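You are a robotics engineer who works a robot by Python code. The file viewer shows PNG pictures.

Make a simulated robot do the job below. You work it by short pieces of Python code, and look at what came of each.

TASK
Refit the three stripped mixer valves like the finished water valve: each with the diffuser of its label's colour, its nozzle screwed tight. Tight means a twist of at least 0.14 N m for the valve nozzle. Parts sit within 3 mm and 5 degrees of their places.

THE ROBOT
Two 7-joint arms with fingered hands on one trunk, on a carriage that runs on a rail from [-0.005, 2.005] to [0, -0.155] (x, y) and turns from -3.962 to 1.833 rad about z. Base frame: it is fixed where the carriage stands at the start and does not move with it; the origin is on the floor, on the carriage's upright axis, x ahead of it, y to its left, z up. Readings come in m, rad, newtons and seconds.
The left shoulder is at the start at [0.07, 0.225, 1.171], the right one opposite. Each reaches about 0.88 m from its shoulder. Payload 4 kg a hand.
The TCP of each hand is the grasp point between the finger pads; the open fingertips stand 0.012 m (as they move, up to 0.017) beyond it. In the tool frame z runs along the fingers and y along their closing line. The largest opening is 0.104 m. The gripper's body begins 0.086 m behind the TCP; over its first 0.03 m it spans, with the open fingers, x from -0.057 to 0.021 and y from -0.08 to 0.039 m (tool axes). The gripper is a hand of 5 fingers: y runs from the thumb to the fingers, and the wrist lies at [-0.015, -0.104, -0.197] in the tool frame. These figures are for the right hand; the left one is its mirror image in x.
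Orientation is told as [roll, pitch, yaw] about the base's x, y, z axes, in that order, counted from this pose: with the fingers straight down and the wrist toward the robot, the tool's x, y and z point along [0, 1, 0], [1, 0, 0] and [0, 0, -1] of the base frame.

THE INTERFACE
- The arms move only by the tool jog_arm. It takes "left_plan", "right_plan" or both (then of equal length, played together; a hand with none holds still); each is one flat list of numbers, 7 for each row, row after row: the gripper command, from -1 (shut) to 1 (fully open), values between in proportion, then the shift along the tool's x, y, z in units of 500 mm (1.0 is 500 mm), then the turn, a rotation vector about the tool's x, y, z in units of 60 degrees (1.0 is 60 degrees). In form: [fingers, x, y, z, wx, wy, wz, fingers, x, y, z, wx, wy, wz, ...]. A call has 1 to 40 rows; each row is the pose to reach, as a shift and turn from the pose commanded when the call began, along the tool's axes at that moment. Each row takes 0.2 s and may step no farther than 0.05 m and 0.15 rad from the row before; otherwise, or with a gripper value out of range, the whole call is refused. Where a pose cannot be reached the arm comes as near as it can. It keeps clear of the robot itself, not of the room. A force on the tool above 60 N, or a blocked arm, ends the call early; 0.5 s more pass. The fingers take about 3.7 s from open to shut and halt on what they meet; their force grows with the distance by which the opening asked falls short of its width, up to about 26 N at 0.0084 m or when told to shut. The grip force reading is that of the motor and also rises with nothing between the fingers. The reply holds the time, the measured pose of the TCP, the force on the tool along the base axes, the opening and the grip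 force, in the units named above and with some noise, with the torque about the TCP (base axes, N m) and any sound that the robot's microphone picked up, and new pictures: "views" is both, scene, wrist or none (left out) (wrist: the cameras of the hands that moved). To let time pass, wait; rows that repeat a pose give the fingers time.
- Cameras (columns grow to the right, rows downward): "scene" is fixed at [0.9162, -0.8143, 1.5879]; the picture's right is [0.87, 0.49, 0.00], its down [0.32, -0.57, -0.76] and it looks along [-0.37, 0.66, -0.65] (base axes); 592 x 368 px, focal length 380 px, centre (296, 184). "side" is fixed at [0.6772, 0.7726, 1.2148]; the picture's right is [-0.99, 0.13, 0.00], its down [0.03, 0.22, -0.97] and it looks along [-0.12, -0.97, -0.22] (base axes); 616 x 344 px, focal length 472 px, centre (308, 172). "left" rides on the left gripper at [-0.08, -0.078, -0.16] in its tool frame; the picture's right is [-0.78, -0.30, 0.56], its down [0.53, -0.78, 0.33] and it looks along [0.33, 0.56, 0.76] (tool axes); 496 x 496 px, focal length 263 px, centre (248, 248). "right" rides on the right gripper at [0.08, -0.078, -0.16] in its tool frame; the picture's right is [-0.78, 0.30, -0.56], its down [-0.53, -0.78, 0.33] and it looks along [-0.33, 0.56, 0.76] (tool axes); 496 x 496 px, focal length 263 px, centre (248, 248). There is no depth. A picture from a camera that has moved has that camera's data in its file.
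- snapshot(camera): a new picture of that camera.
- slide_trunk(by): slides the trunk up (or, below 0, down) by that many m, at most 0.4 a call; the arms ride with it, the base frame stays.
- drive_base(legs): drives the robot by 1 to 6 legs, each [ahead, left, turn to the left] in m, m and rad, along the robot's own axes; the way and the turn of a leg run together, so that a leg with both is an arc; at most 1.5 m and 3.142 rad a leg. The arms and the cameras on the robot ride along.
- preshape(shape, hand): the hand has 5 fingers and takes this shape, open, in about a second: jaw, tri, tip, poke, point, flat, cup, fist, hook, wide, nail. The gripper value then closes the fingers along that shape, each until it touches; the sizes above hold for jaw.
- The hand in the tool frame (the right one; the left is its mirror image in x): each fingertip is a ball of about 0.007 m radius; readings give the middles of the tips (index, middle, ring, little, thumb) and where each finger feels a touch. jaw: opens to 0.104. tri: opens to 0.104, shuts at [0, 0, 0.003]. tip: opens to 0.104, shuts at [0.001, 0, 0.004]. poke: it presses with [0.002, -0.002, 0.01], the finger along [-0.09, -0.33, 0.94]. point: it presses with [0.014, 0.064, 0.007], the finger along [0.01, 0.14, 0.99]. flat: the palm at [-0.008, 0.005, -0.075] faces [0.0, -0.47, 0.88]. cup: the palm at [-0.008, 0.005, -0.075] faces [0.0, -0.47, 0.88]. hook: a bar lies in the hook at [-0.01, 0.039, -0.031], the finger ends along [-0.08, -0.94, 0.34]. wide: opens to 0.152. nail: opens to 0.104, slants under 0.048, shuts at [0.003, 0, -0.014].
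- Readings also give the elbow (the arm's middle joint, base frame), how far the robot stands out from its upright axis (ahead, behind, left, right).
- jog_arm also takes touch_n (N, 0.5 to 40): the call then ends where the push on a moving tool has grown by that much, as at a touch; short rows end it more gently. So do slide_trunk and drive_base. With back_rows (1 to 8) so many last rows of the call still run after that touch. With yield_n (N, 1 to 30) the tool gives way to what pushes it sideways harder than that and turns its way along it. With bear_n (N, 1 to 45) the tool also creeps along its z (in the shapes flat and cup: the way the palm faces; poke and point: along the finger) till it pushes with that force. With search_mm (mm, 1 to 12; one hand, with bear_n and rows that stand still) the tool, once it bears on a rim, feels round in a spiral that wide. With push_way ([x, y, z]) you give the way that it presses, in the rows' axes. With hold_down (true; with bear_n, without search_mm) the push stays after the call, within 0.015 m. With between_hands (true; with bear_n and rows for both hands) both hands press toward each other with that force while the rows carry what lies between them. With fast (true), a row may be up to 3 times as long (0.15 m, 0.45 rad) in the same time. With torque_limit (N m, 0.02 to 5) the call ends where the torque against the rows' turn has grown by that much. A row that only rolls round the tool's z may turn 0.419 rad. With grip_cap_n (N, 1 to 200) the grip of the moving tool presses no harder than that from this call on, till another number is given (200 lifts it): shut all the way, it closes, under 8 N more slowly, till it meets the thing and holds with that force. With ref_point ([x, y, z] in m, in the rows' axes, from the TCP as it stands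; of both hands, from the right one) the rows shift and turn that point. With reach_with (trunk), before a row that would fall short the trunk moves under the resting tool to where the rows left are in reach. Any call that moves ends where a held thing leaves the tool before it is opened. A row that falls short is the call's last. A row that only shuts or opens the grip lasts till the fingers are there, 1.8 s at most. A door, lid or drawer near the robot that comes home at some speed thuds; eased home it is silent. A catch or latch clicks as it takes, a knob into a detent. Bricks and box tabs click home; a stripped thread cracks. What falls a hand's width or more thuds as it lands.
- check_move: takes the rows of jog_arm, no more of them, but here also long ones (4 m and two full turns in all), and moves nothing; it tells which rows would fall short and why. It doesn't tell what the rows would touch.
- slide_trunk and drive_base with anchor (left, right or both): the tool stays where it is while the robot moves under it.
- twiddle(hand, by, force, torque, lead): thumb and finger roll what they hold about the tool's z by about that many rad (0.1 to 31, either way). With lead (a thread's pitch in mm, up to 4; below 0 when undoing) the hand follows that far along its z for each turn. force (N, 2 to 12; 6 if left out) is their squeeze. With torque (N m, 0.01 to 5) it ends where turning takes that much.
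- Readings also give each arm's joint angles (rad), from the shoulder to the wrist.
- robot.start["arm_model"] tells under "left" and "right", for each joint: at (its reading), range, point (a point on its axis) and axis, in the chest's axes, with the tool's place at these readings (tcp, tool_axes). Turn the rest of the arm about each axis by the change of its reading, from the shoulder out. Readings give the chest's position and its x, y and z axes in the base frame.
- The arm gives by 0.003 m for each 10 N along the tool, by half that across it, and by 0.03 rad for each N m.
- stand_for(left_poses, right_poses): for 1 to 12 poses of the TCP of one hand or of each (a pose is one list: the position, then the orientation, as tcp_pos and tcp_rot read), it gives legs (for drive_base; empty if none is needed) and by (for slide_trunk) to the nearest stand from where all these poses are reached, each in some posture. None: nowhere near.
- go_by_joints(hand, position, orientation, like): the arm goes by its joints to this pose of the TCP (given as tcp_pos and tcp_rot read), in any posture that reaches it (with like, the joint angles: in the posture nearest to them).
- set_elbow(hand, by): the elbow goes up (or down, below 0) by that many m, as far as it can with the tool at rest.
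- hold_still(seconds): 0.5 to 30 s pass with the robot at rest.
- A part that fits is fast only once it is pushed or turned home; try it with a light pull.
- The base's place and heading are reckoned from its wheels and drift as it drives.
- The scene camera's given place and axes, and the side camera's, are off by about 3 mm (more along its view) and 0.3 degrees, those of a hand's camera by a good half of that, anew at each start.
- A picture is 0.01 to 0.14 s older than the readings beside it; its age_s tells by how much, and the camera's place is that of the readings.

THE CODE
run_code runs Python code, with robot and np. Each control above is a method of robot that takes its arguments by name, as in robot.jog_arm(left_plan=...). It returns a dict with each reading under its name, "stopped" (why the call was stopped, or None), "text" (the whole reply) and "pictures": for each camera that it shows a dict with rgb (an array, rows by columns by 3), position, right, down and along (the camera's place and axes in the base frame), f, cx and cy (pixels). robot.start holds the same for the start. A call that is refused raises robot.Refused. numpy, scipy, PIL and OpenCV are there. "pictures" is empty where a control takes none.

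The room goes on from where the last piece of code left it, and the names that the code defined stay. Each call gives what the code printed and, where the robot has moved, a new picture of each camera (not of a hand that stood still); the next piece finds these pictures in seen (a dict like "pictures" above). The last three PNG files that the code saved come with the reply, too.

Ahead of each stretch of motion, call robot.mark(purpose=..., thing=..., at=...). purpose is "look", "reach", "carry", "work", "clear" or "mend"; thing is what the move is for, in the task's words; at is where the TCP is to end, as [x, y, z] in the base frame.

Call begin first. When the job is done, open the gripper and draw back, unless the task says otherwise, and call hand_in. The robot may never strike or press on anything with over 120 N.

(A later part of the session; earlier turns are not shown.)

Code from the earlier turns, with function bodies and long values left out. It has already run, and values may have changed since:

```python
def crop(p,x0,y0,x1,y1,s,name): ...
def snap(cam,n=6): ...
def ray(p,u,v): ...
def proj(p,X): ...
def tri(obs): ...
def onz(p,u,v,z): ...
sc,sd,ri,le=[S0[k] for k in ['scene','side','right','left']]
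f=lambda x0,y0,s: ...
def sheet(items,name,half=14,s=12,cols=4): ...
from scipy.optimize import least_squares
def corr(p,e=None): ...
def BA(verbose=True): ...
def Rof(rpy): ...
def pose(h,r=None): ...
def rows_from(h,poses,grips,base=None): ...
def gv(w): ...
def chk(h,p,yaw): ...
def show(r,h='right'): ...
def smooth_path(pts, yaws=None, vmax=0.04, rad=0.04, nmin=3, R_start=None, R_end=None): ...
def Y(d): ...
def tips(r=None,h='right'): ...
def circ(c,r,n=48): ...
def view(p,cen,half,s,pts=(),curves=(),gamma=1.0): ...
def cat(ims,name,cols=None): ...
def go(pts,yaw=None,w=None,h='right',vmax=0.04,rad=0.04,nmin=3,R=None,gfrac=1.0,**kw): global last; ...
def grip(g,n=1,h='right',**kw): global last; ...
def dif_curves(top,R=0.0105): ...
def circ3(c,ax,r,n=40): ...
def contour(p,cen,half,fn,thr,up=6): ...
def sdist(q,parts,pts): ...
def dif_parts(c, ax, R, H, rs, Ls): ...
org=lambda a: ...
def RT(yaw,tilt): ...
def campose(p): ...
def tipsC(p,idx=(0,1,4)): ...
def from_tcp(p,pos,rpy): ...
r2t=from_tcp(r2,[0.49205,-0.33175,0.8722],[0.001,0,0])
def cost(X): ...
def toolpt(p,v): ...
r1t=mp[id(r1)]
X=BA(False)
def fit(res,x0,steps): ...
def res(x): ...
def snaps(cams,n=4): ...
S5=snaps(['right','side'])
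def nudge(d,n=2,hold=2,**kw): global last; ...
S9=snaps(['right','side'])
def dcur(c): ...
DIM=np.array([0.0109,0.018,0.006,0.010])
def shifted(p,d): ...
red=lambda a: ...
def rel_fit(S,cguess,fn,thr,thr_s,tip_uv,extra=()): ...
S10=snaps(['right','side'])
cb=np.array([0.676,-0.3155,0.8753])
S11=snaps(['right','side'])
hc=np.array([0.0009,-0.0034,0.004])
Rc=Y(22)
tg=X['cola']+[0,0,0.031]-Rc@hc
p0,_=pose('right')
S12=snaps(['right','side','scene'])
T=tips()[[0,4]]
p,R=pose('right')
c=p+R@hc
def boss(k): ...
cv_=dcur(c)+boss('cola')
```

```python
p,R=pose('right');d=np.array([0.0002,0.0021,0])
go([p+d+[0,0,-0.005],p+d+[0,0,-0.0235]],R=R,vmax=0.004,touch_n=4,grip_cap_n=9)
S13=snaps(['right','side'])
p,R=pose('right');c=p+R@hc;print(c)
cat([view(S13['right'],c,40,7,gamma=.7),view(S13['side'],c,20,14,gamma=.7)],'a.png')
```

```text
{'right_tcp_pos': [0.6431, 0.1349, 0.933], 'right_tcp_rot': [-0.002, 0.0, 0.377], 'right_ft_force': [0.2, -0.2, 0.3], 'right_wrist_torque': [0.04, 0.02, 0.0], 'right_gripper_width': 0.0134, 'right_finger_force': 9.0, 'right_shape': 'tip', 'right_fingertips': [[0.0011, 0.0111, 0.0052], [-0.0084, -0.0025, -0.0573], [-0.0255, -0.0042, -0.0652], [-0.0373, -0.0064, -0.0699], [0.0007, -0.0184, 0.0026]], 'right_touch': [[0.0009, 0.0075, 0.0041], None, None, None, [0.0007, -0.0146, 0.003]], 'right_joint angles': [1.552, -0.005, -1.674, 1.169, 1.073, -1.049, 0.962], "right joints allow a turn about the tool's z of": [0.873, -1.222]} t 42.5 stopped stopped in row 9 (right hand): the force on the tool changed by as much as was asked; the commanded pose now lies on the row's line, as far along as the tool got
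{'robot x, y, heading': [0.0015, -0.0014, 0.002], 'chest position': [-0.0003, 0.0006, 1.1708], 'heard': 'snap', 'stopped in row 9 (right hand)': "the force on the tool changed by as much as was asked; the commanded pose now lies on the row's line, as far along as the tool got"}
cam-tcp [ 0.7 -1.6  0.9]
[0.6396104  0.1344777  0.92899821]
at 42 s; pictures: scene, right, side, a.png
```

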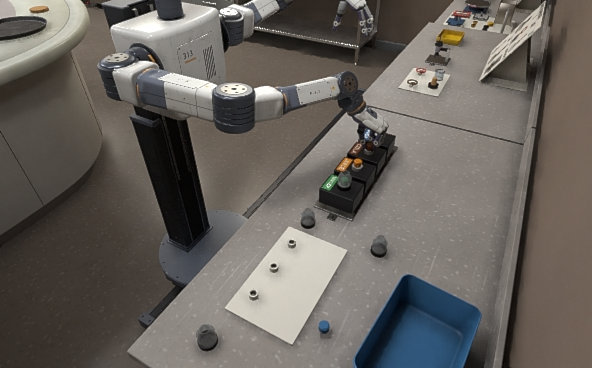

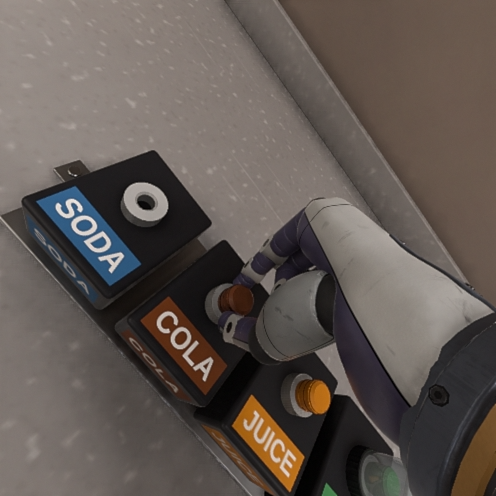

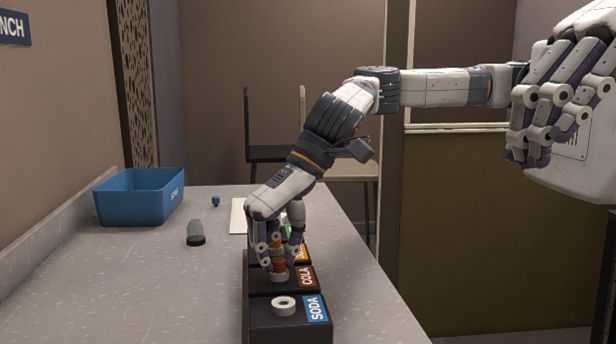

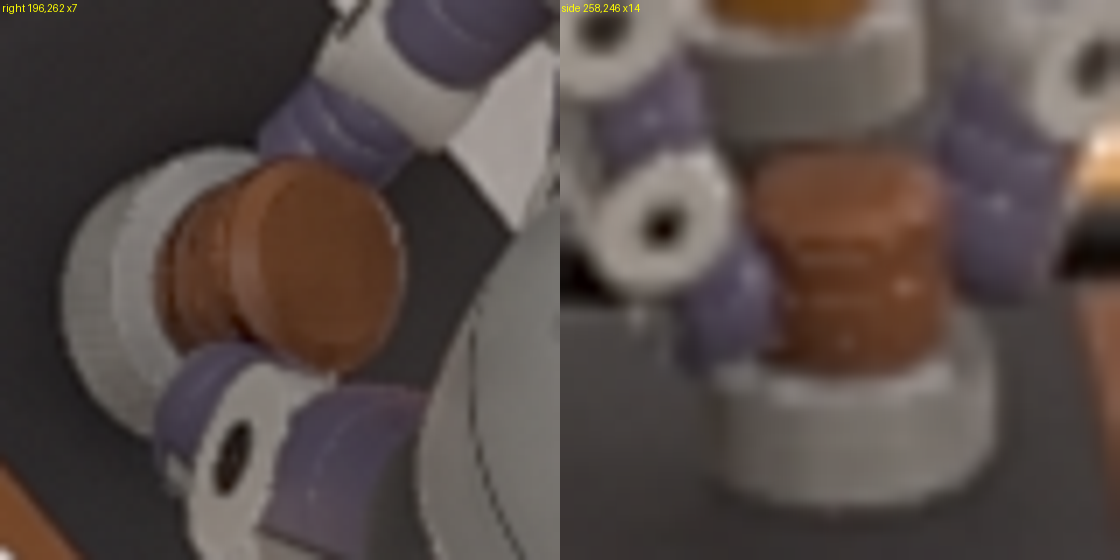

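```python
p,R=pose('right')
robot.mark(purpose='work',thing='brown diffuser',at=[float(x) for x in p])
nudge([0,0,0.002],n=1,hold=3)
```

```text
{'right_tcp_pos': [0.6436, 0.1346, 0.9334], 'right_tcp_rot': [-0.002, 0.001, 0.376], 'right_ft_force': [-0.3, -0.5, -1.6], 'right_mean force': [-0.44, 0.97, -1.28], 'right_wrist_torque': [0.02, -0.02, 0.01], 'right_gripper_width': 0.0139, 'right_finger_force': 7.3, 'right_shape': 'tip', 'right_fingertips': [[0.0011, 0.0124, 0.0042], [-0.0084, -0.003, -0.0557], [-0.0252, -0.0051, -0.0637], [-0.0353, -0.0063, -0.0689], [0.0006, -0.0196, 0.0031]], 'right_touch': [[0.0015, 0.0068, 0.0048], None, None, None, [0.0012, -0.0138, 0.0029]], 'right_joint angles': [1.553, -0.003, -1.672, 1.169, 1.073, -1.051, 0.962], "right joints allow a turn about the tool's z of": [1.047, -1.222]} t 43.7 stopped None
{'robot x, y, heading': [0.0015, -0.0014, 0.002], 'chest position': [0.0001, 0.0009, 1.1708]}
at 44 s; pictures: scene, side
```

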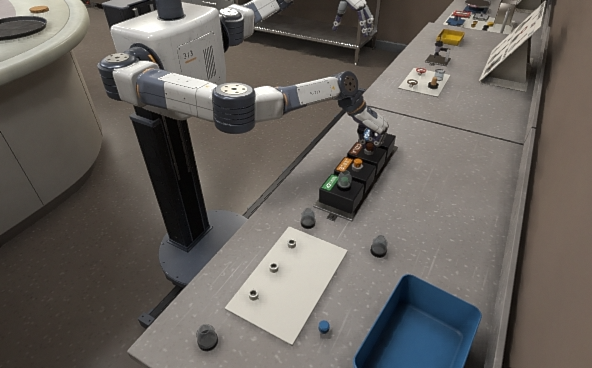

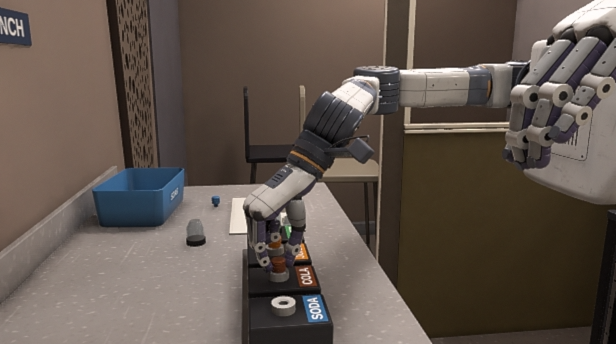

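```python
print(tri([(corr(r1t),324,20),(corr(S9['right']),319,64),(corr(S10['right']),339,38),(corr(ri),244,79)]))
print(tri([(corr(r1t),304,40),(corr(S10['right']),332,52),(corr(ri),221,99),(corr(sc),407,275)]))
for uv in[(272,92),(355,176)]:print(onz(corr(r1t),*uv,0.85))
for uv in[(403,279),(356,358)]:print([np.round(onz(corr(sc),*uv,z),3) for z in(.93,.94,.95)])
for y in(-45,-30,20,30,45,60):print(y,chk('right',[.765,-.434,.873],y)[:100])
cat([view(sd,(180,195),50,7),view(r1t,(340,110),100,4)],'a.png')
```

```text
(array([ 1.02180734, -0.29442888,  0.93739253]), [array([-0.9, -0.7]), array([-1.5,  1.2]), array([2.2, 0.4]), array([ 0.3, -0.5])])
(array([ 0.88021597, -0.28126413,  0.94588605]), [array([ 3.3, -4.7]), array([-9. , 18.2]), array([ 1.3, -1.3]), array([ 1.1, -2.8])])
[ 0.88786394 -0.29244346  0.85      ]
[ 0.88118157 -0.51619242  0.85      ]
[array([ 0.875, -0.29 ,  0.93 ]), array([ 0.876, -0.298,  0.94 ]), array([ 0.876, -0.306,  0.95 ])]
[array([ 0.854, -0.492,  0.93 ]), array([ 0.854, -0.497,  0.94 ]), array([ 0.855, -0.502,  0.95 ])]
-45 every row is in reach
right fingertips at the last pose, as now bent (base frame): [[0.777, -0.442, 
-30 every row is in reach
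right fingertips at the last pose, as now bent (base frame): [[0.779, -0.44, 0
20 right hand would fall short: row 1 (row 1: the arm is stretched; short by 0.008 m and 0.0 rad; the l
30 right hand would fall short: row 1 (row 1: the arm is stretched; short by 0.033 m and 0.0 rad; no cl
45 right hand would fall short: row 1 (row 1: the arm is stretched; short by 0.07 m and 0.052 rad; no c
60 right hand would fall short: row 1 (row 1: the arm is stretched; short by 0.107 m and 0.122 rad; no
at 44 s; pictures: scene, side, a.png
```

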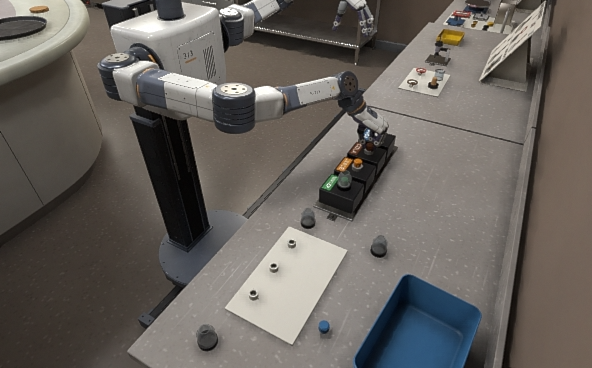

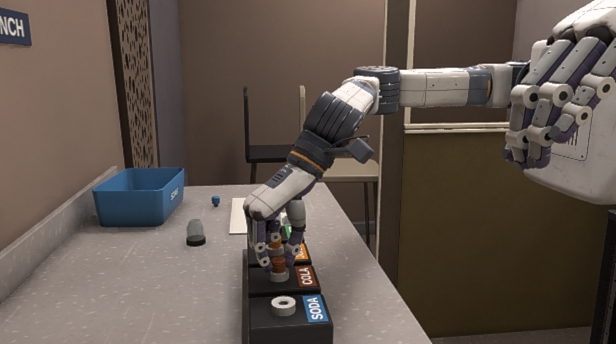

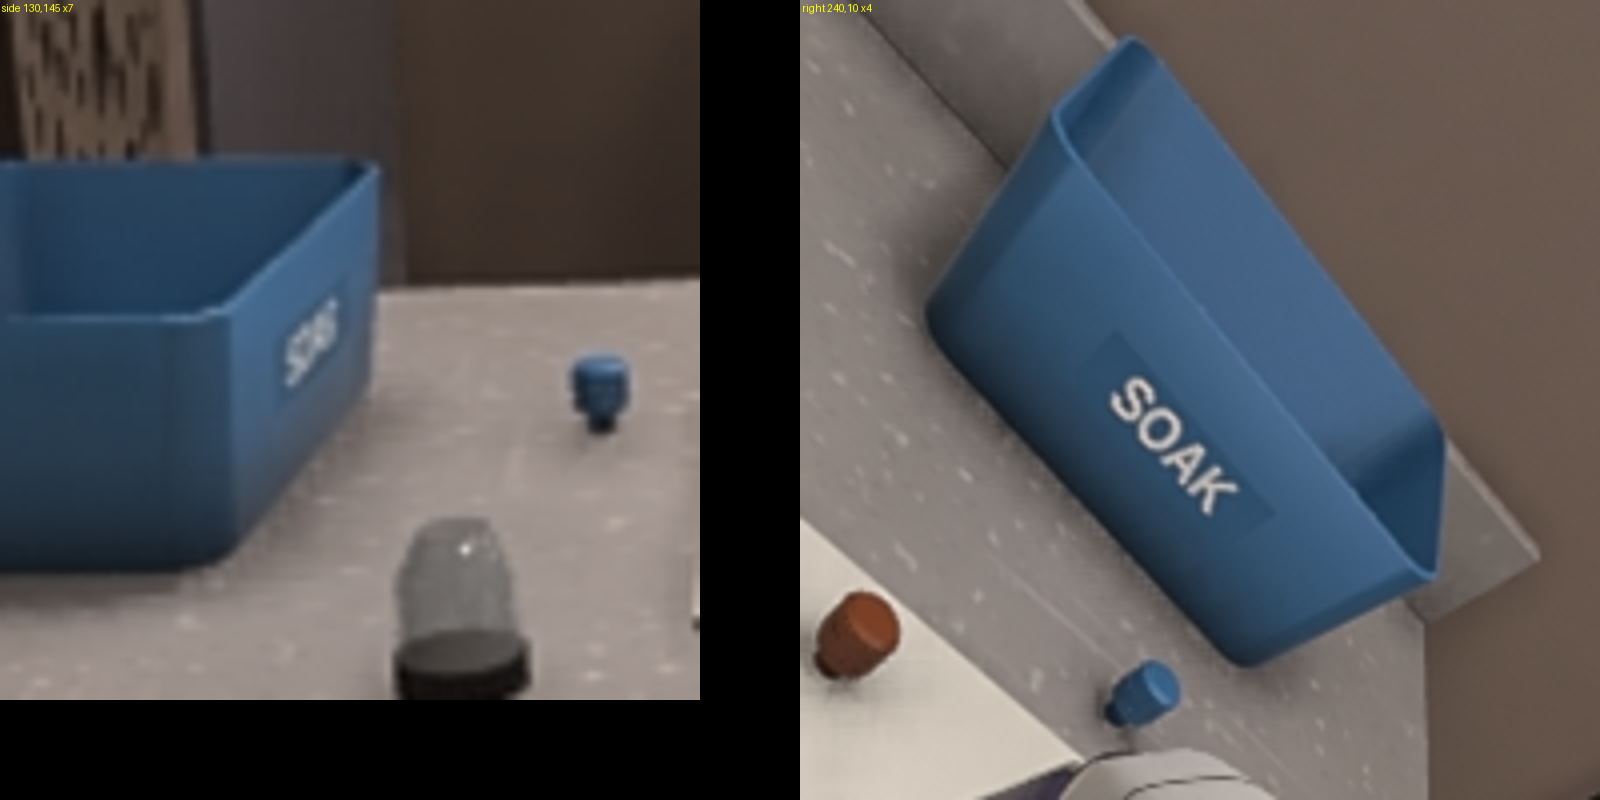

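```python
p,R=pose('right')
robot.mark(purpose='clear',thing='brown diffuser',at=[float(p[0]),float(p[1]),1.0])
grip(gv(0.046),1)
Rb=Y(-15);cb=X['blue']-[0,0,0.0078];hc0=np.array([0.0005,-0.0028,0.0045])
tg=cb-Rb@hc0
robot.mark(purpose='reach',thing='blue diffuser',at=[float(x) for x in tg])
go([p+[0,0,0.075],[tg[0]-0.01,tg[1],0.985],tg+[0,0,0.035]],R=Rb,rad=0.05)
S14=snaps(['right','side','scene'])
T=tips()[[0,4]];print(tg)
cat([view(S14['right'],cb+[0,0,.01],56,5,T,dcur(cb)),view(S14['side'],cb+[0,0,.02],28,10,T,dcur(cb)),view(S14['side'],X['cola']+[0,0,.02],28,10,[],[])],'a.png')
```

```text
{'right_tcp_pos': [0.6434, 0.1334, 0.9341], 'right_tcp_rot': [-0.001, -0.002, 0.378], 'right_ft_force': [0.4, -0.1, -0.3], 'right_mean force': [-0.29, 0.24, -0.57], 'right_wrist_torque': [-0.01, 0.0, 0.02], 'right_gripper_width': 0.047, 'right_finger_force': 0.1, 'right_shape': 'tip', 'right_fingertips': [[-0.0005, 0.0316, 0.0034], [-0.0094, -0.0051, -0.0469], [-0.0253, -0.0067, -0.0573], [-0.0362, -0.0078, -0.0626], [0.0002, -0.0306, 0.0033]], 'right_joint angles': [1.553, -0.003, -1.672, 1.169, 1.075, -1.051, 0.96], "right joints allow a turn about the tool's z of": [1.047, -1.222]} t 45.3 stopped None
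{'robot x, y, heading': [0.0015, -0.0014, 0.002], 'chest position': [-0.0001, 0.0007, 1.1708]}
{'right_tcp_pos': [0.7702, -0.4355, 0.9088], 'right_tcp_rot': [-0.004, 0.006, -0.254], 'right_ft_force': [-0.7, -0.3, 0.3], 'right_wrist_torque': [0.0, -0.03, 0.0], 'right_gripper_width': 0.047, 'right_finger_force': 0.1, 'right_shape': 'tip', 'right_fingertips': [[-0.0005, 0.0293, 0.0037], [-0.0094, -0.0051, -0.0469], [-0.0247, -0.0064, -0.0546], [-0.0374, -0.0086, -0.0627], [0.0002, -0.0306, 0.0033]], 'right_joint angles': [1.459, 0.667, -1.56, 0.719, 1.312, -0.864, 0.407], "right joints allow a turn about the tool's z of": [0.873, -0.524]} t 51.0 stopped None
{'robot x, y, heading': [0.0015, -0.0014, 0.002], 'chest position': [-0.0003, 0.0, 1.1712]}
cam-tcp [ 0.5 -0.5  0.8]
[ 0.76796778 -0.4353346   0.87253746]
at 51 s; pictures: scene, right, side, a.png
```

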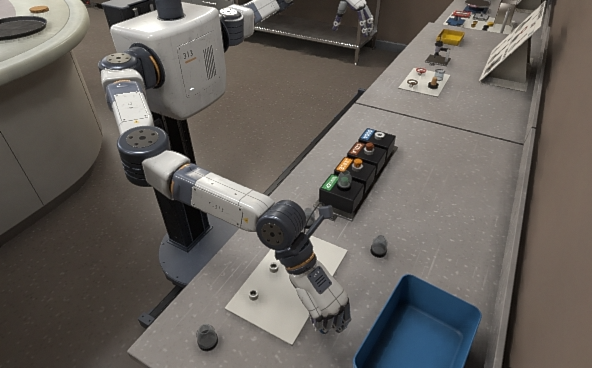

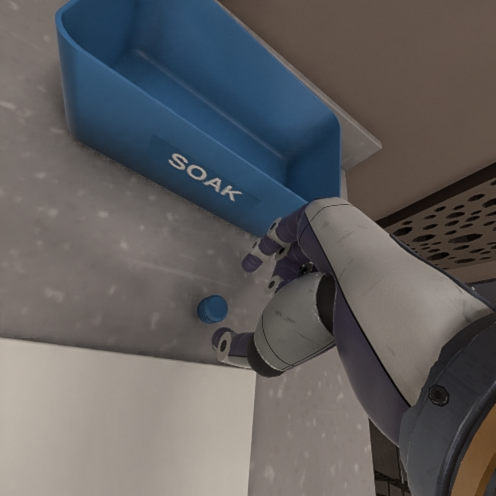

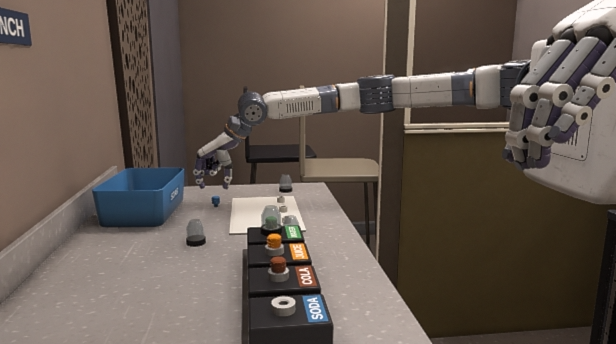

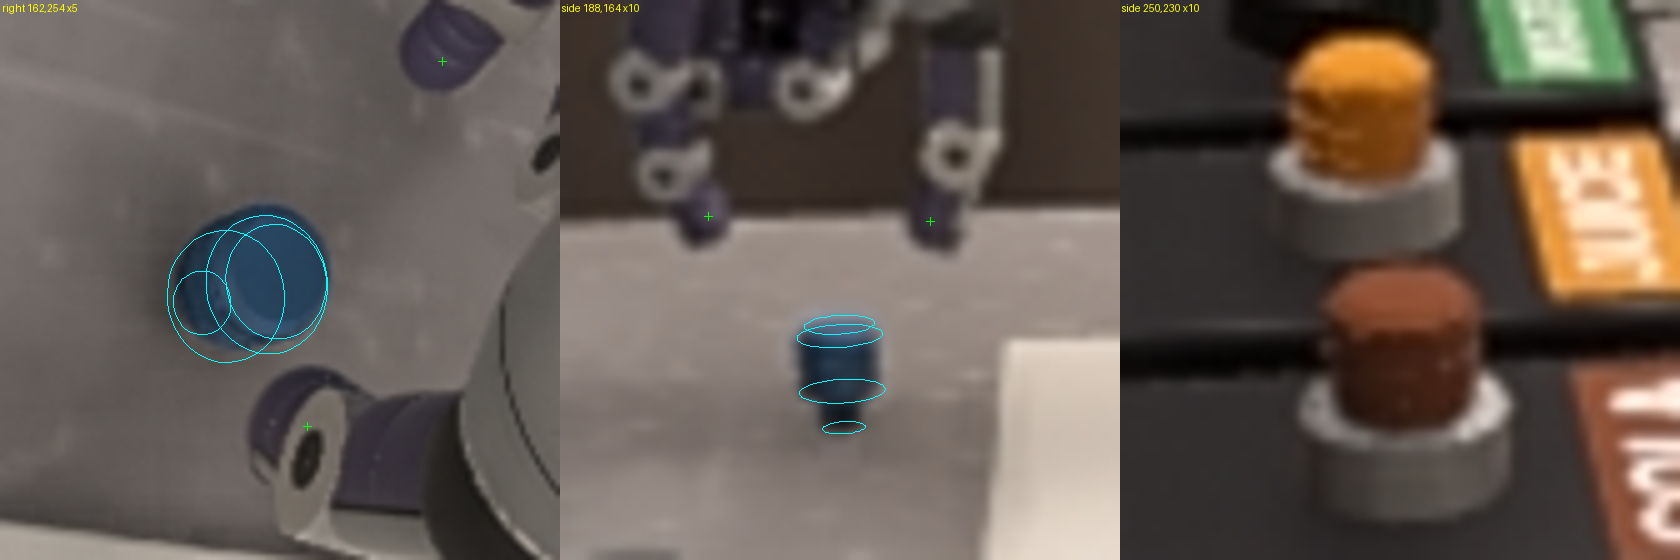

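```python
blu=lambda a:(a[...,2]-a[...,0])/(a.sum(-1)+1)
def hand_fit(S,cg,fn,thr):
    ch=contour(S['right'],cg,28,fn,thr);q=corr(S['right'])
    s=fit(lambda x:sdist(q,dif_parts([x[0],x[1],cg[2]],[0,0,1],*DIM),ch)-x[2],[cg[0],cg[1],0],[5e-5,5e-5,.02])
    print('fit',np.round(s.x,4),np.std(s.fun));return np.array([s.x[0],s.x[1],cg[2]])
cb2=hand_fit(S14,cb,blu,0.1)
assert np.linalg.norm(cb2-cb)<0.004
cb2=cb+(cb2-cb)*0.7
tg=cb2-Rb@np.array([0.0005,-0.0022,0.0045]);print(tg)
go([tg],R=Rb,vmax=0.008)
S15=snaps(['right','side'])
T=tips()[[0,4]];cb3=hand_fit(S15,cb,blu,0.1);p,R=pose('right');print('in tool',np.round(R.T@(cb3-p),4))
cat([view(S15['right'],cb,56,6,T,dcur(cb3)),view(S15['side'],cb,24,14,T,[])],'a.png')
```

```text
fit [ 0.7676 -0.4347  0.5237] 0.274148684435664
[ 0.76893203 -0.43559534  0.87253746]
{'right_tcp_pos': [0.7685, -0.435, 0.872], 'right_tcp_rot': [0.0, -0.001, -0.263], 'right_ft_force': [-0.3, -0.2, 0.1], 'right_wrist_torque': [0.02, -0.01, 0.0], 'right_gripper_width': 0.047, 'right_finger_force': 0.1, 'right_shape': 'tip', 'right_fingertips': [[-0.0005, 0.0293, 0.0037], [-0.0094, -0.0051, -0.0469], [-0.0247, -0.0064, -0.0546], [-0.0374, -0.0086, -0.0627], [0.0002, -0.0306, 0.0033]], 'right_joint angles': [1.395, 0.658, -1.552, 0.702, 1.292, -0.799, 0.431], "right joints allow a turn about the tool's z of": [0.873, -0.349]} t 52.7 stopped None
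{'robot x, y, heading': [0.0015, -0.0014, 0.002], 'chest position': [-0.0003, 0.0001, 1.1712]}
cam-tcp [-1.5 -1.5  1.5]
fit [ 0.7675 -0.4338  0.5508] 0.37347753893688046
in tool [ 0.0009 -0.0013  0.004 ]
at 53 s; pictures: scene, right, side, a.png
```

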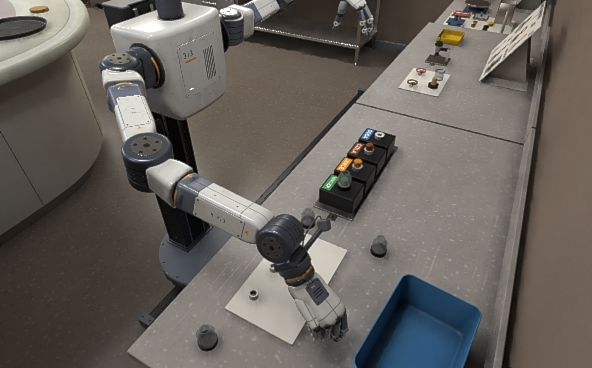

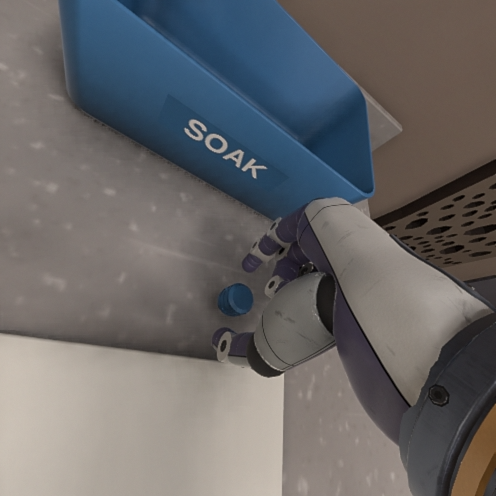

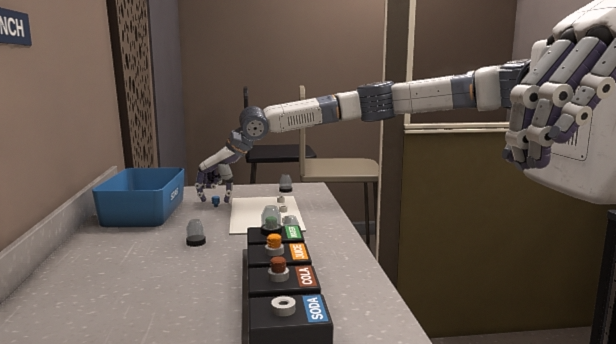

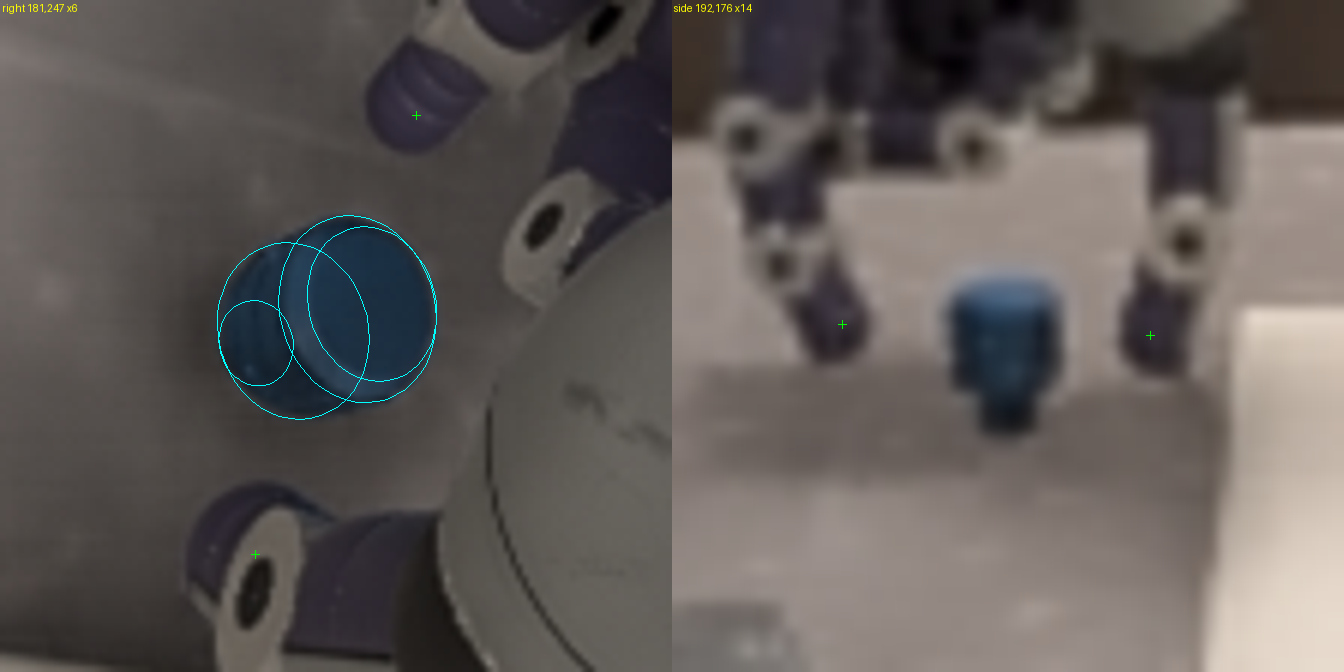

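```python
grip(-1,3,grip_cap_n=7)
S16=snaps(['right','side'])
T=tips()[[0,4]];p,R=pose('right');c=p+R@hc
cat([view(S16['right'],cb,56,6,T,dcur(c)),view(S16['side'],cb,24,14,T,[])],'a.png')
ps=[(np.array([.76,-.43,1.0]),Rb),(np.array([.70,-.1,1.0]),Y(10)),(np.array([.648,.229,1.0]),Y(35)),(np.array([.642,.229,.93]),Y(37))]
print(robot.check_move(right_plan=rows_from('right',ps,[-1]*4))['text'])
```

```text
{'right_tcp_pos': [0.7685, -0.4349, 0.872], 'right_tcp_rot': [0.0, -0.001, -0.263], 'right_ft_force': [-0.2, 0.4, 0.0], 'right_mean force': [-0.03, -0.01, 0.2], 'right_wrist_torque': [-0.01, 0.0, 0.03], 'right_gripper_width': 0.0171, 'right_finger_force': 7.0, 'right_shape': 'tip', 'right_fingertips': [[0.0012, 0.0127, 0.0043], [-0.0088, -0.0023, -0.0563], [-0.0246, -0.0066, -0.0643], [-0.0365, -0.0075, -0.0685], [0.0009, -0.0181, 0.0034]], 'right_touch': [[0.0007, 0.0077, 0.0039], None, None, None, [0.0008, -0.0128, 0.0028]], 'right_joint angles': [1.395, 0.658, -1.552, 0.702, 1.29, -0.799, 0.431], "right joints allow a turn about the tool's z of": [0.873, -0.349]} t 55.3 stopped None
{'robot x, y, heading': [0.0015, -0.0014, 0.002], 'chest position': [-0.0003, 0.0001, 1.1712]}
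cam-tcp [-1.5 -1.5  1.5]
every row is in reach
right fingertips at the last pose, as now bent (base frame): [[0.654, 0.238, 0.926], [0.647, 0.22, 0.986], [0.654, 0.205, 0.994], [0.66, 0.196, 0.999], [0.629, 0.219, 0.927]]
at 55 s; pictures: scene, right, side, a.png
```

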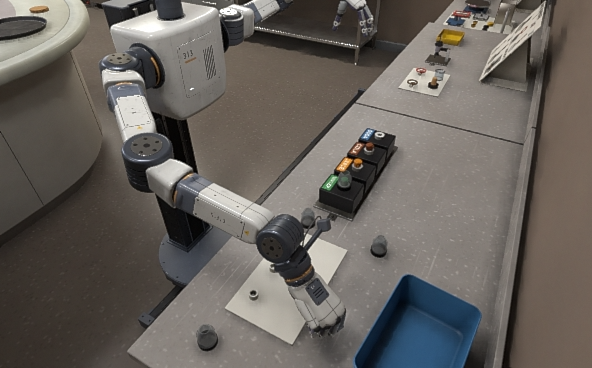

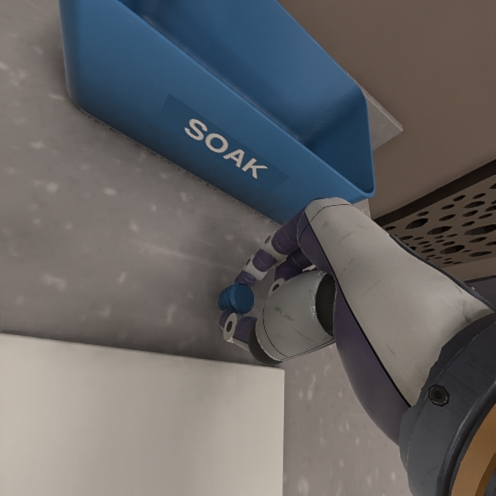

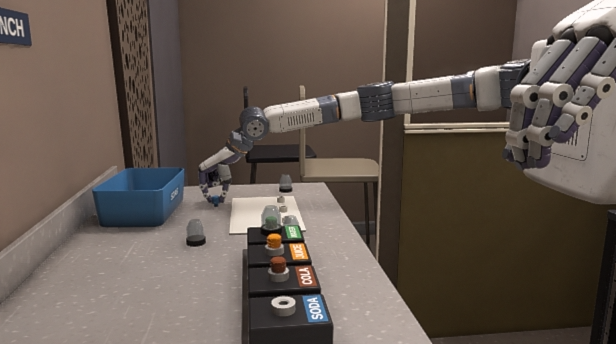

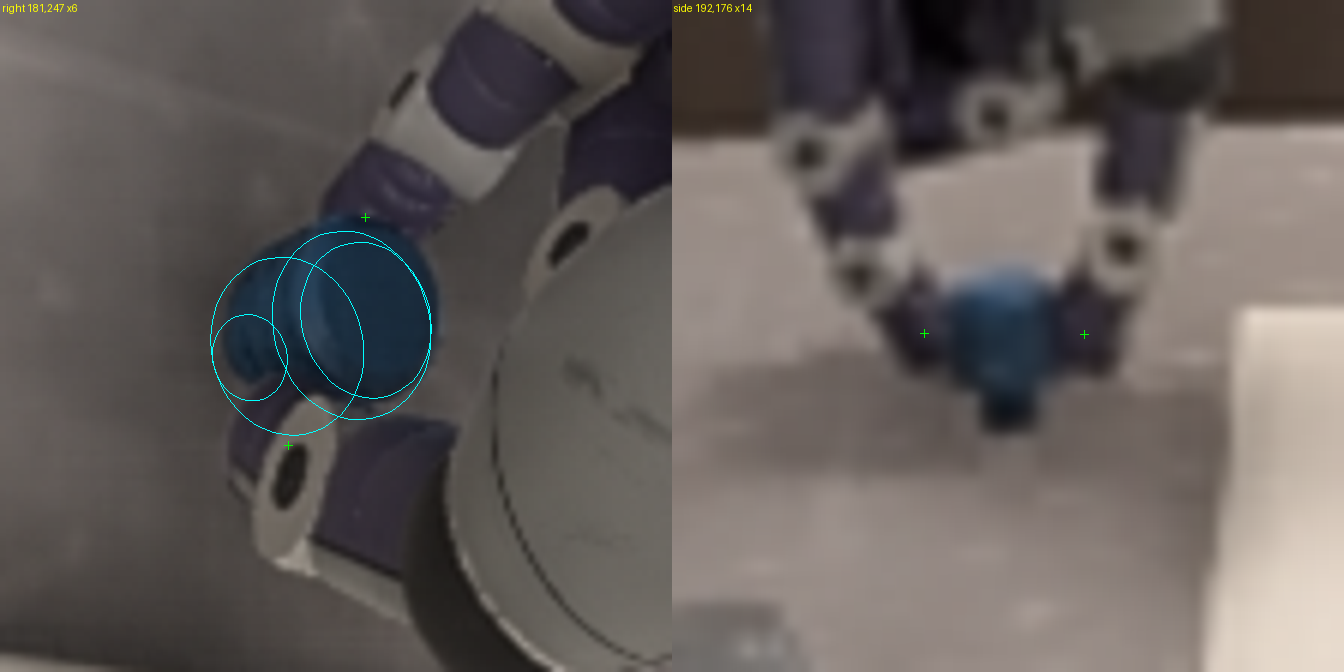

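```python
hc=np.array([0.0007,-0.0015,0.0045]);Rs=Y(36)
tg=X['soda']+[0,0.001,0.031]-Rs@hc
robot.mark(purpose='carry',thing='blue diffuser',at=[float(x) for x in tg-[0,0,0.022]])
p0,_=pose('right')
go([[p0[0]-0.005,p0[1],0.99],[tg[0]+0.005,tg[1],1.005],tg],R=Rs,rad=0.06,vmax=0.044)
S17=snaps(['right','side','scene'])
T=tips()[[0,4]];p,R=pose('right');c=p+R@hc;print(c)
c=hand_fit(S17,c,blu,0.2)
cv_=dcur(c)+boss('soda')
cat([view(S17['right'],c-[0,0,.015],40,8,T,cv_),view(S17['side'],c-[0,0,.015],25,13,T,cv_),view(S17['right'],c-[0,0,.015],40,8,gamma=0.7),view(S17['scene'],c-[0,0,.015],16,20,[c,c-[0,0,.019],X['soda']])],'a.png',2)
```

```text
{'right_tcp_pos': [0.6438, 0.2281, 0.954], 'right_tcp_rot': [-0.005, -0.002, 0.621], 'right_ft_force': [-0.1, -0.4, 0.0], 'right_wrist_torque': [-0.02, 0.04, -0.03], 'right_gripper_width': 0.0171, 'right_finger_force': 6.5, 'right_shape': 'tip', 'right_fingertips': [[0.0012, 0.0127, 0.0043], [-0.0079, -0.0017, -0.0585], [-0.0266, -0.0046, -0.0662], [-0.0377, -0.0043, -0.0708], [0.0009, -0.0181, 0.0034]], 'right_touch': [[0.001, 0.0073, 0.0041], None, None, None, [0.0004, -0.0121, 0.0022]], 'right_joint angles': [1.534, -0.276, -1.573, 0.78, 1.225, -0.974, 0.534], "right joints allow a turn about the tool's z of": [0.349, -0.524]} t 61.4 stopped None
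{'robot x, y, heading': [0.0015, -0.0014, 0.002], 'chest position': [-0.0002, 0.0, 1.1711]}
cam-tcp [-0.3 -1.   2.3]
[0.64219318 0.22778347 0.94949357]
fit [0.6441 0.2283 1.4983] 1.6029523589106258
at 61 s; pictures: scene, right, side, a.png
```

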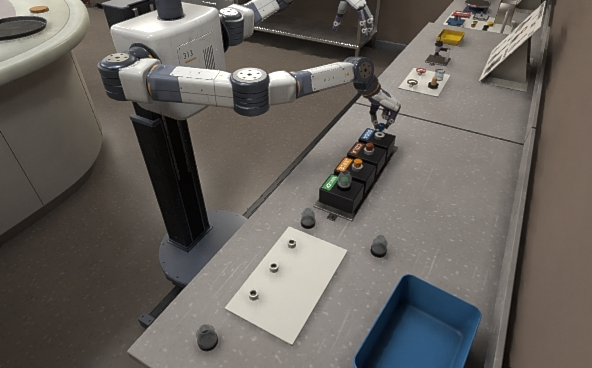

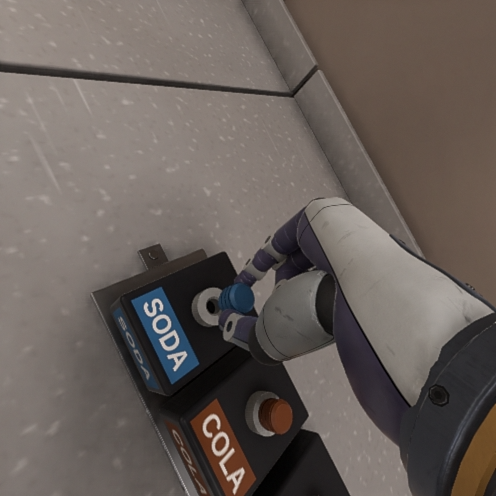

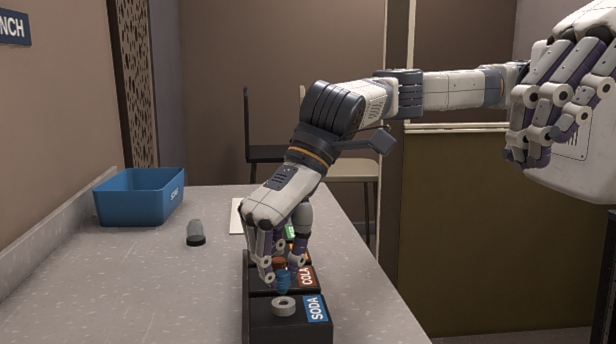

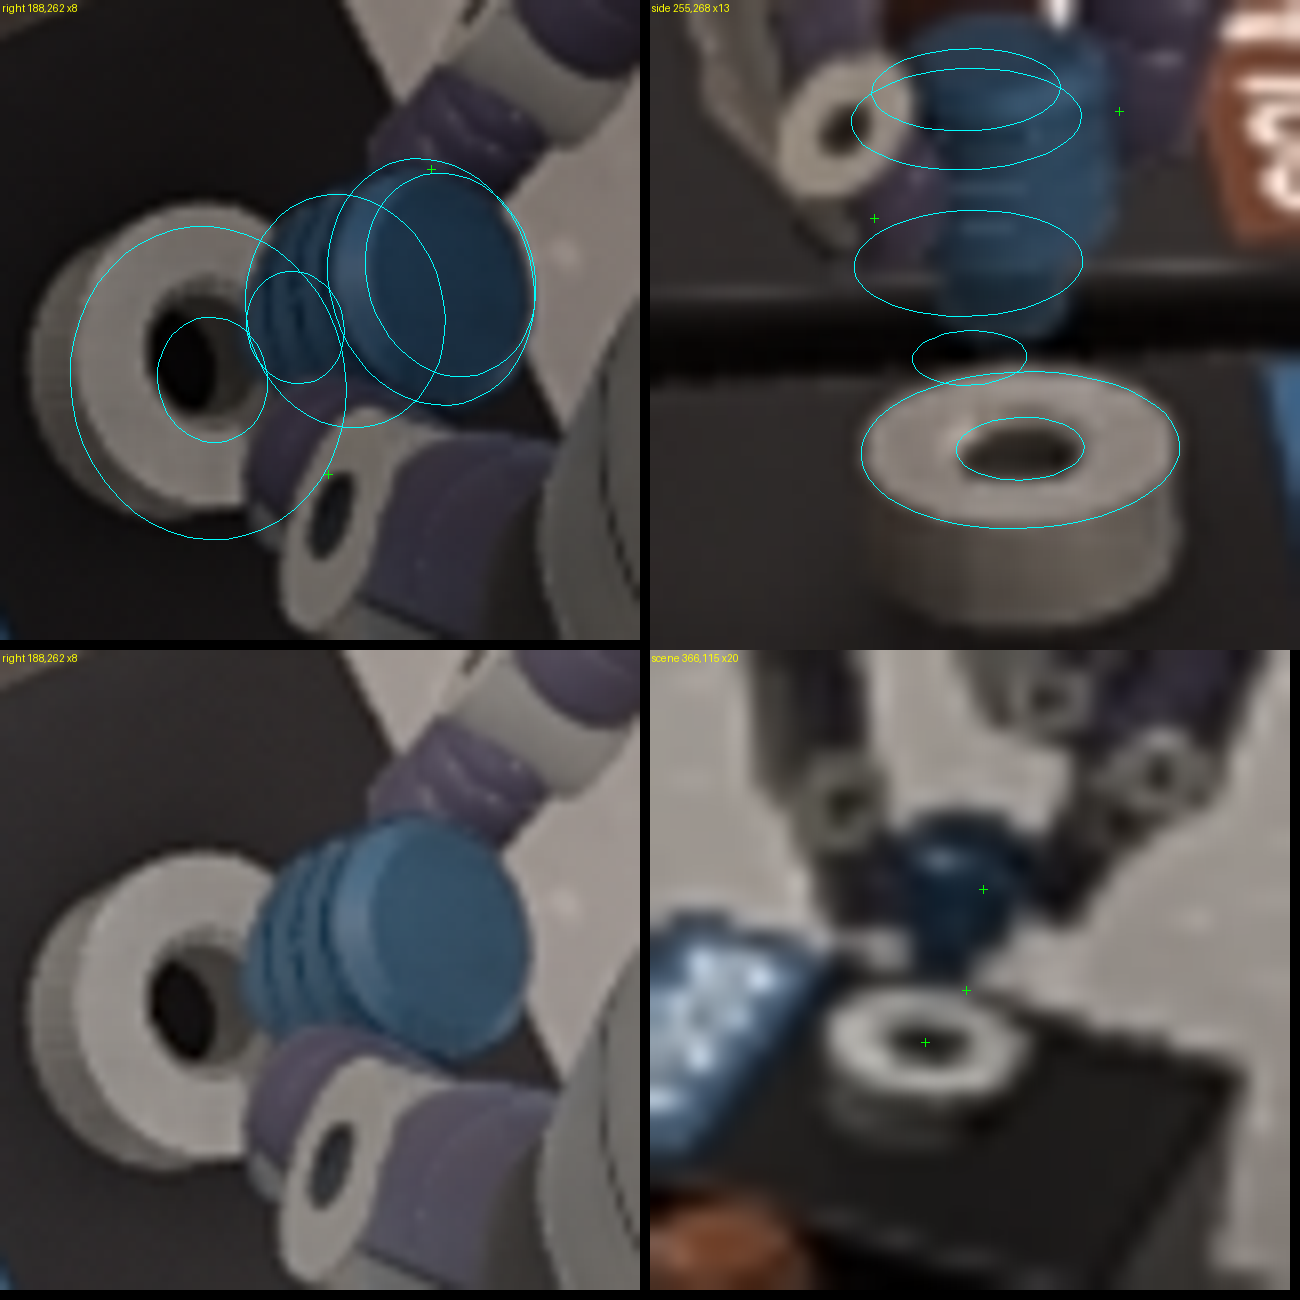

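```python
def res(x):
    c=x[:3];d=x[3:]
    qs=corr(sd);qc=corr(sc);qh=shifted(S17['right'],d)
    return np.concatenate([(proj(qs,c+[0,0,.009])-[255+353/13,268+57/13])/.3,(proj(qs,c-[0,0,.019])-[255+357/13,268+322/13])/.4,
      (proj(qc,c)-[366+312/20,115+228/20])/.4,(proj(qh,c+[0,0,.009])-[188+448/8,262+278/8])/.5,(proj(qh,X['soda'])-[188+209/8,262+355/8])/.5,(c-d-(p+R@hc))/.002])
s=least_squares(res,[*c,0,0,0],x_scale=.001);print(np.round(s.x,4),np.round(s.fun,1))
d=X['soda']+[0,0,.009]-s.x[:3];print(d)
assert np.abs(d[:2]).max()<0.004
dz=d[2];d[2]=0
go([p+d+[0,0,-0.006],p+d+[0,0,dz-0.003]],R=R,vmax=0.004,touch_n=4,grip_cap_n=9)
S18=snaps(['right','side'])
p,R=pose('right');c=p+R@hc;print(c)
cat([view(S18['right'],c,40,7,gamma=.7),view(S18['side'],c,20,14,gamma=.7)],'a.png')
```

```text
[ 0.6406  0.2263  0.9519 -0.0018 -0.0021  0.0013] [-0.4 -0.5 -0.4  0.2 -0.2 -0.2 -0.7  0.2  0.8 -0.2  0.1  0.3  0.6]
[-0.00134869  0.00064642 -0.0230426 ]
{'right_tcp_pos': [0.6416, 0.2285, 0.9336], 'right_tcp_rot': [-0.005, -0.002, 0.621], 'right_ft_force': [-0.3, -0.3, -0.8], 'right_wrist_torque': [0.03, -0.03, 0.01], 'right_gripper_width': 0.0159, 'right_finger_force': 8.8, 'right_shape': 'tip', 'right_fingertips': [[0.0012, 0.0127, 0.0043], [-0.0079, -0.0017, -0.0585], [-0.0266, -0.0046, -0.0662], [-0.0377, -0.0043, -0.0708], [-0.0005, -0.0182, 0.003]], 'right_touch': [[0.0008, 0.0082, 0.0041], None, None, None, [0.0004, -0.0114, 0.0028]], 'right_joint angles': [1.511, -0.279, -1.618, 0.777, 1.227, -0.934, 0.552], "right joints allow a turn about the tool's z of": [0.349, -0.524]} t 64.0 stopped stopped in row 10 (right hand): the force on the tool changed by as much as was asked; the commanded pose now lies on the row's line, as far along as the tool got
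{'robot x, y, heading': [0.0015, -0.0014, 0.002], 'chest position': [-0.0, 0.0001, 1.1693], 'heard': 'snap', 'stopped in row 10 (right hand)': "the force on the tool changed by as much as was asked; the commanded pose now lies on the row's line, as far along as the tool got"}
cam-tcp [-0.4 -0.1 -0.6]
[0.63999318 0.22818347 0.92909357]
at 64 s; pictures: scene, right, side, a.png
```

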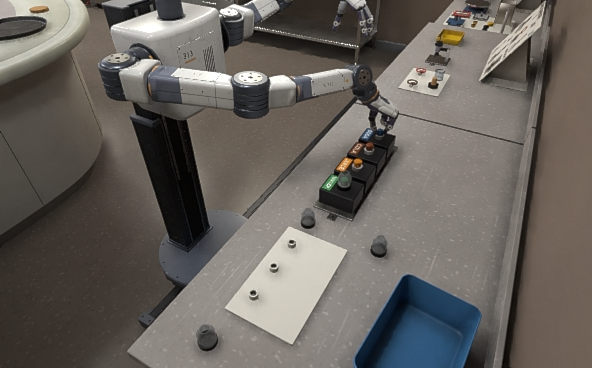

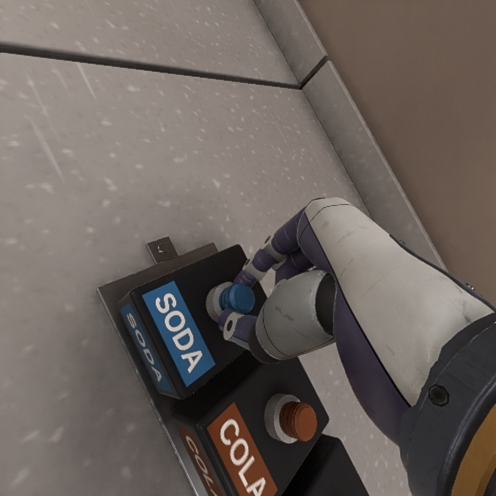

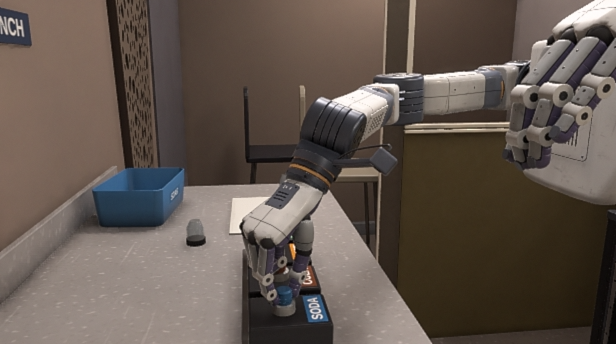

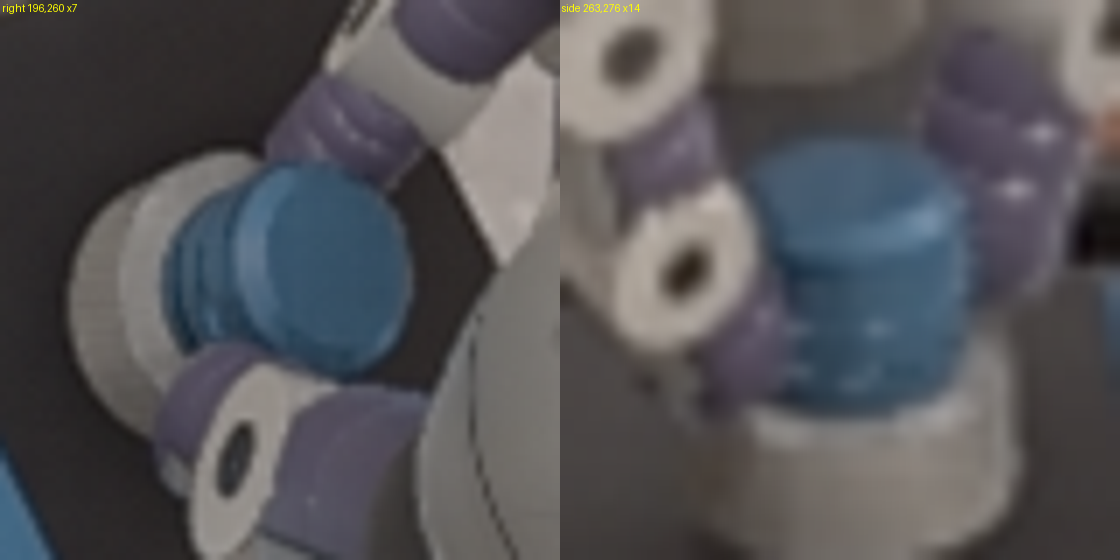

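```python
robot.mark(purpose='work',thing='blue diffuser',at=[float(x) for x in p])
nudge([0,0,0.0015],n=1,hold=3)
def ncur(b,prof=((0,.020),(.010,.020),(.010,.0185),(.032,.0185),(.050,.012))): return [circ(np.array(b)+[0,0,z],r) for z,r in prof]
N={k:np.array([*X['ntop%d'%k][:2],0.849]) for k in(1,2,3)}
cat([view(S5['right'],N[1]+[0,0,.025],60,5,[],ncur(N[1]),.7),view(S5['right'],N[1]+[0,0,.025],60,5,gamma=.6),view(r2t,N[1]+[0,0,.025],60,5,[],ncur(N[1]),.7),view(S10['right'],N[2]+[0,0,.025],60,5,[],ncur(N[2]),.7)],'a.png',2)
cat([view(p_,N[k]+[0,0,.025],20,9,[],ncur(N[k])) for k in(1,2,3) for p_ in(sc,sd,ri)],'b.png',3)
```

```text
{'right_tcp_pos': [0.6416, 0.2285, 0.9339], 'right_tcp_rot': [-0.005, -0.002, 0.621], 'right_ft_force': [-0.9, 0.2, -1.4], 'right_mean force': [-0.49, -0.01, -1.75], 'right_wrist_torque': [0.0, -0.02, -0.01], 'right_gripper_width': 0.0158, 'right_finger_force': 9.2, 'right_shape': 'tip', 'right_fingertips': [[0.0012, 0.0127, 0.0043], [-0.0079, -0.0017, -0.0585], [-0.0266, -0.0046, -0.0662], [-0.0377, -0.0043, -0.0708], [-0.0005, -0.0182, 0.003]], 'right_touch': [[0.0007, 0.0078, 0.0043], None, None, None, [0.0006, -0.012, 0.0032]], 'right_joint angles': [1.511, -0.279, -1.618, 0.777, 1.227, -0.935, 0.553], "right joints allow a turn about the tool's z of": [0.349, -0.524]} t 65.0 stopped None
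{'robot x, y, heading': [0.0015, -0.0014, 0.002], 'chest position': [0.0003, 0.0002, 1.1693]}
at 65 s; pictures: scene, side, a.png, b.png
```

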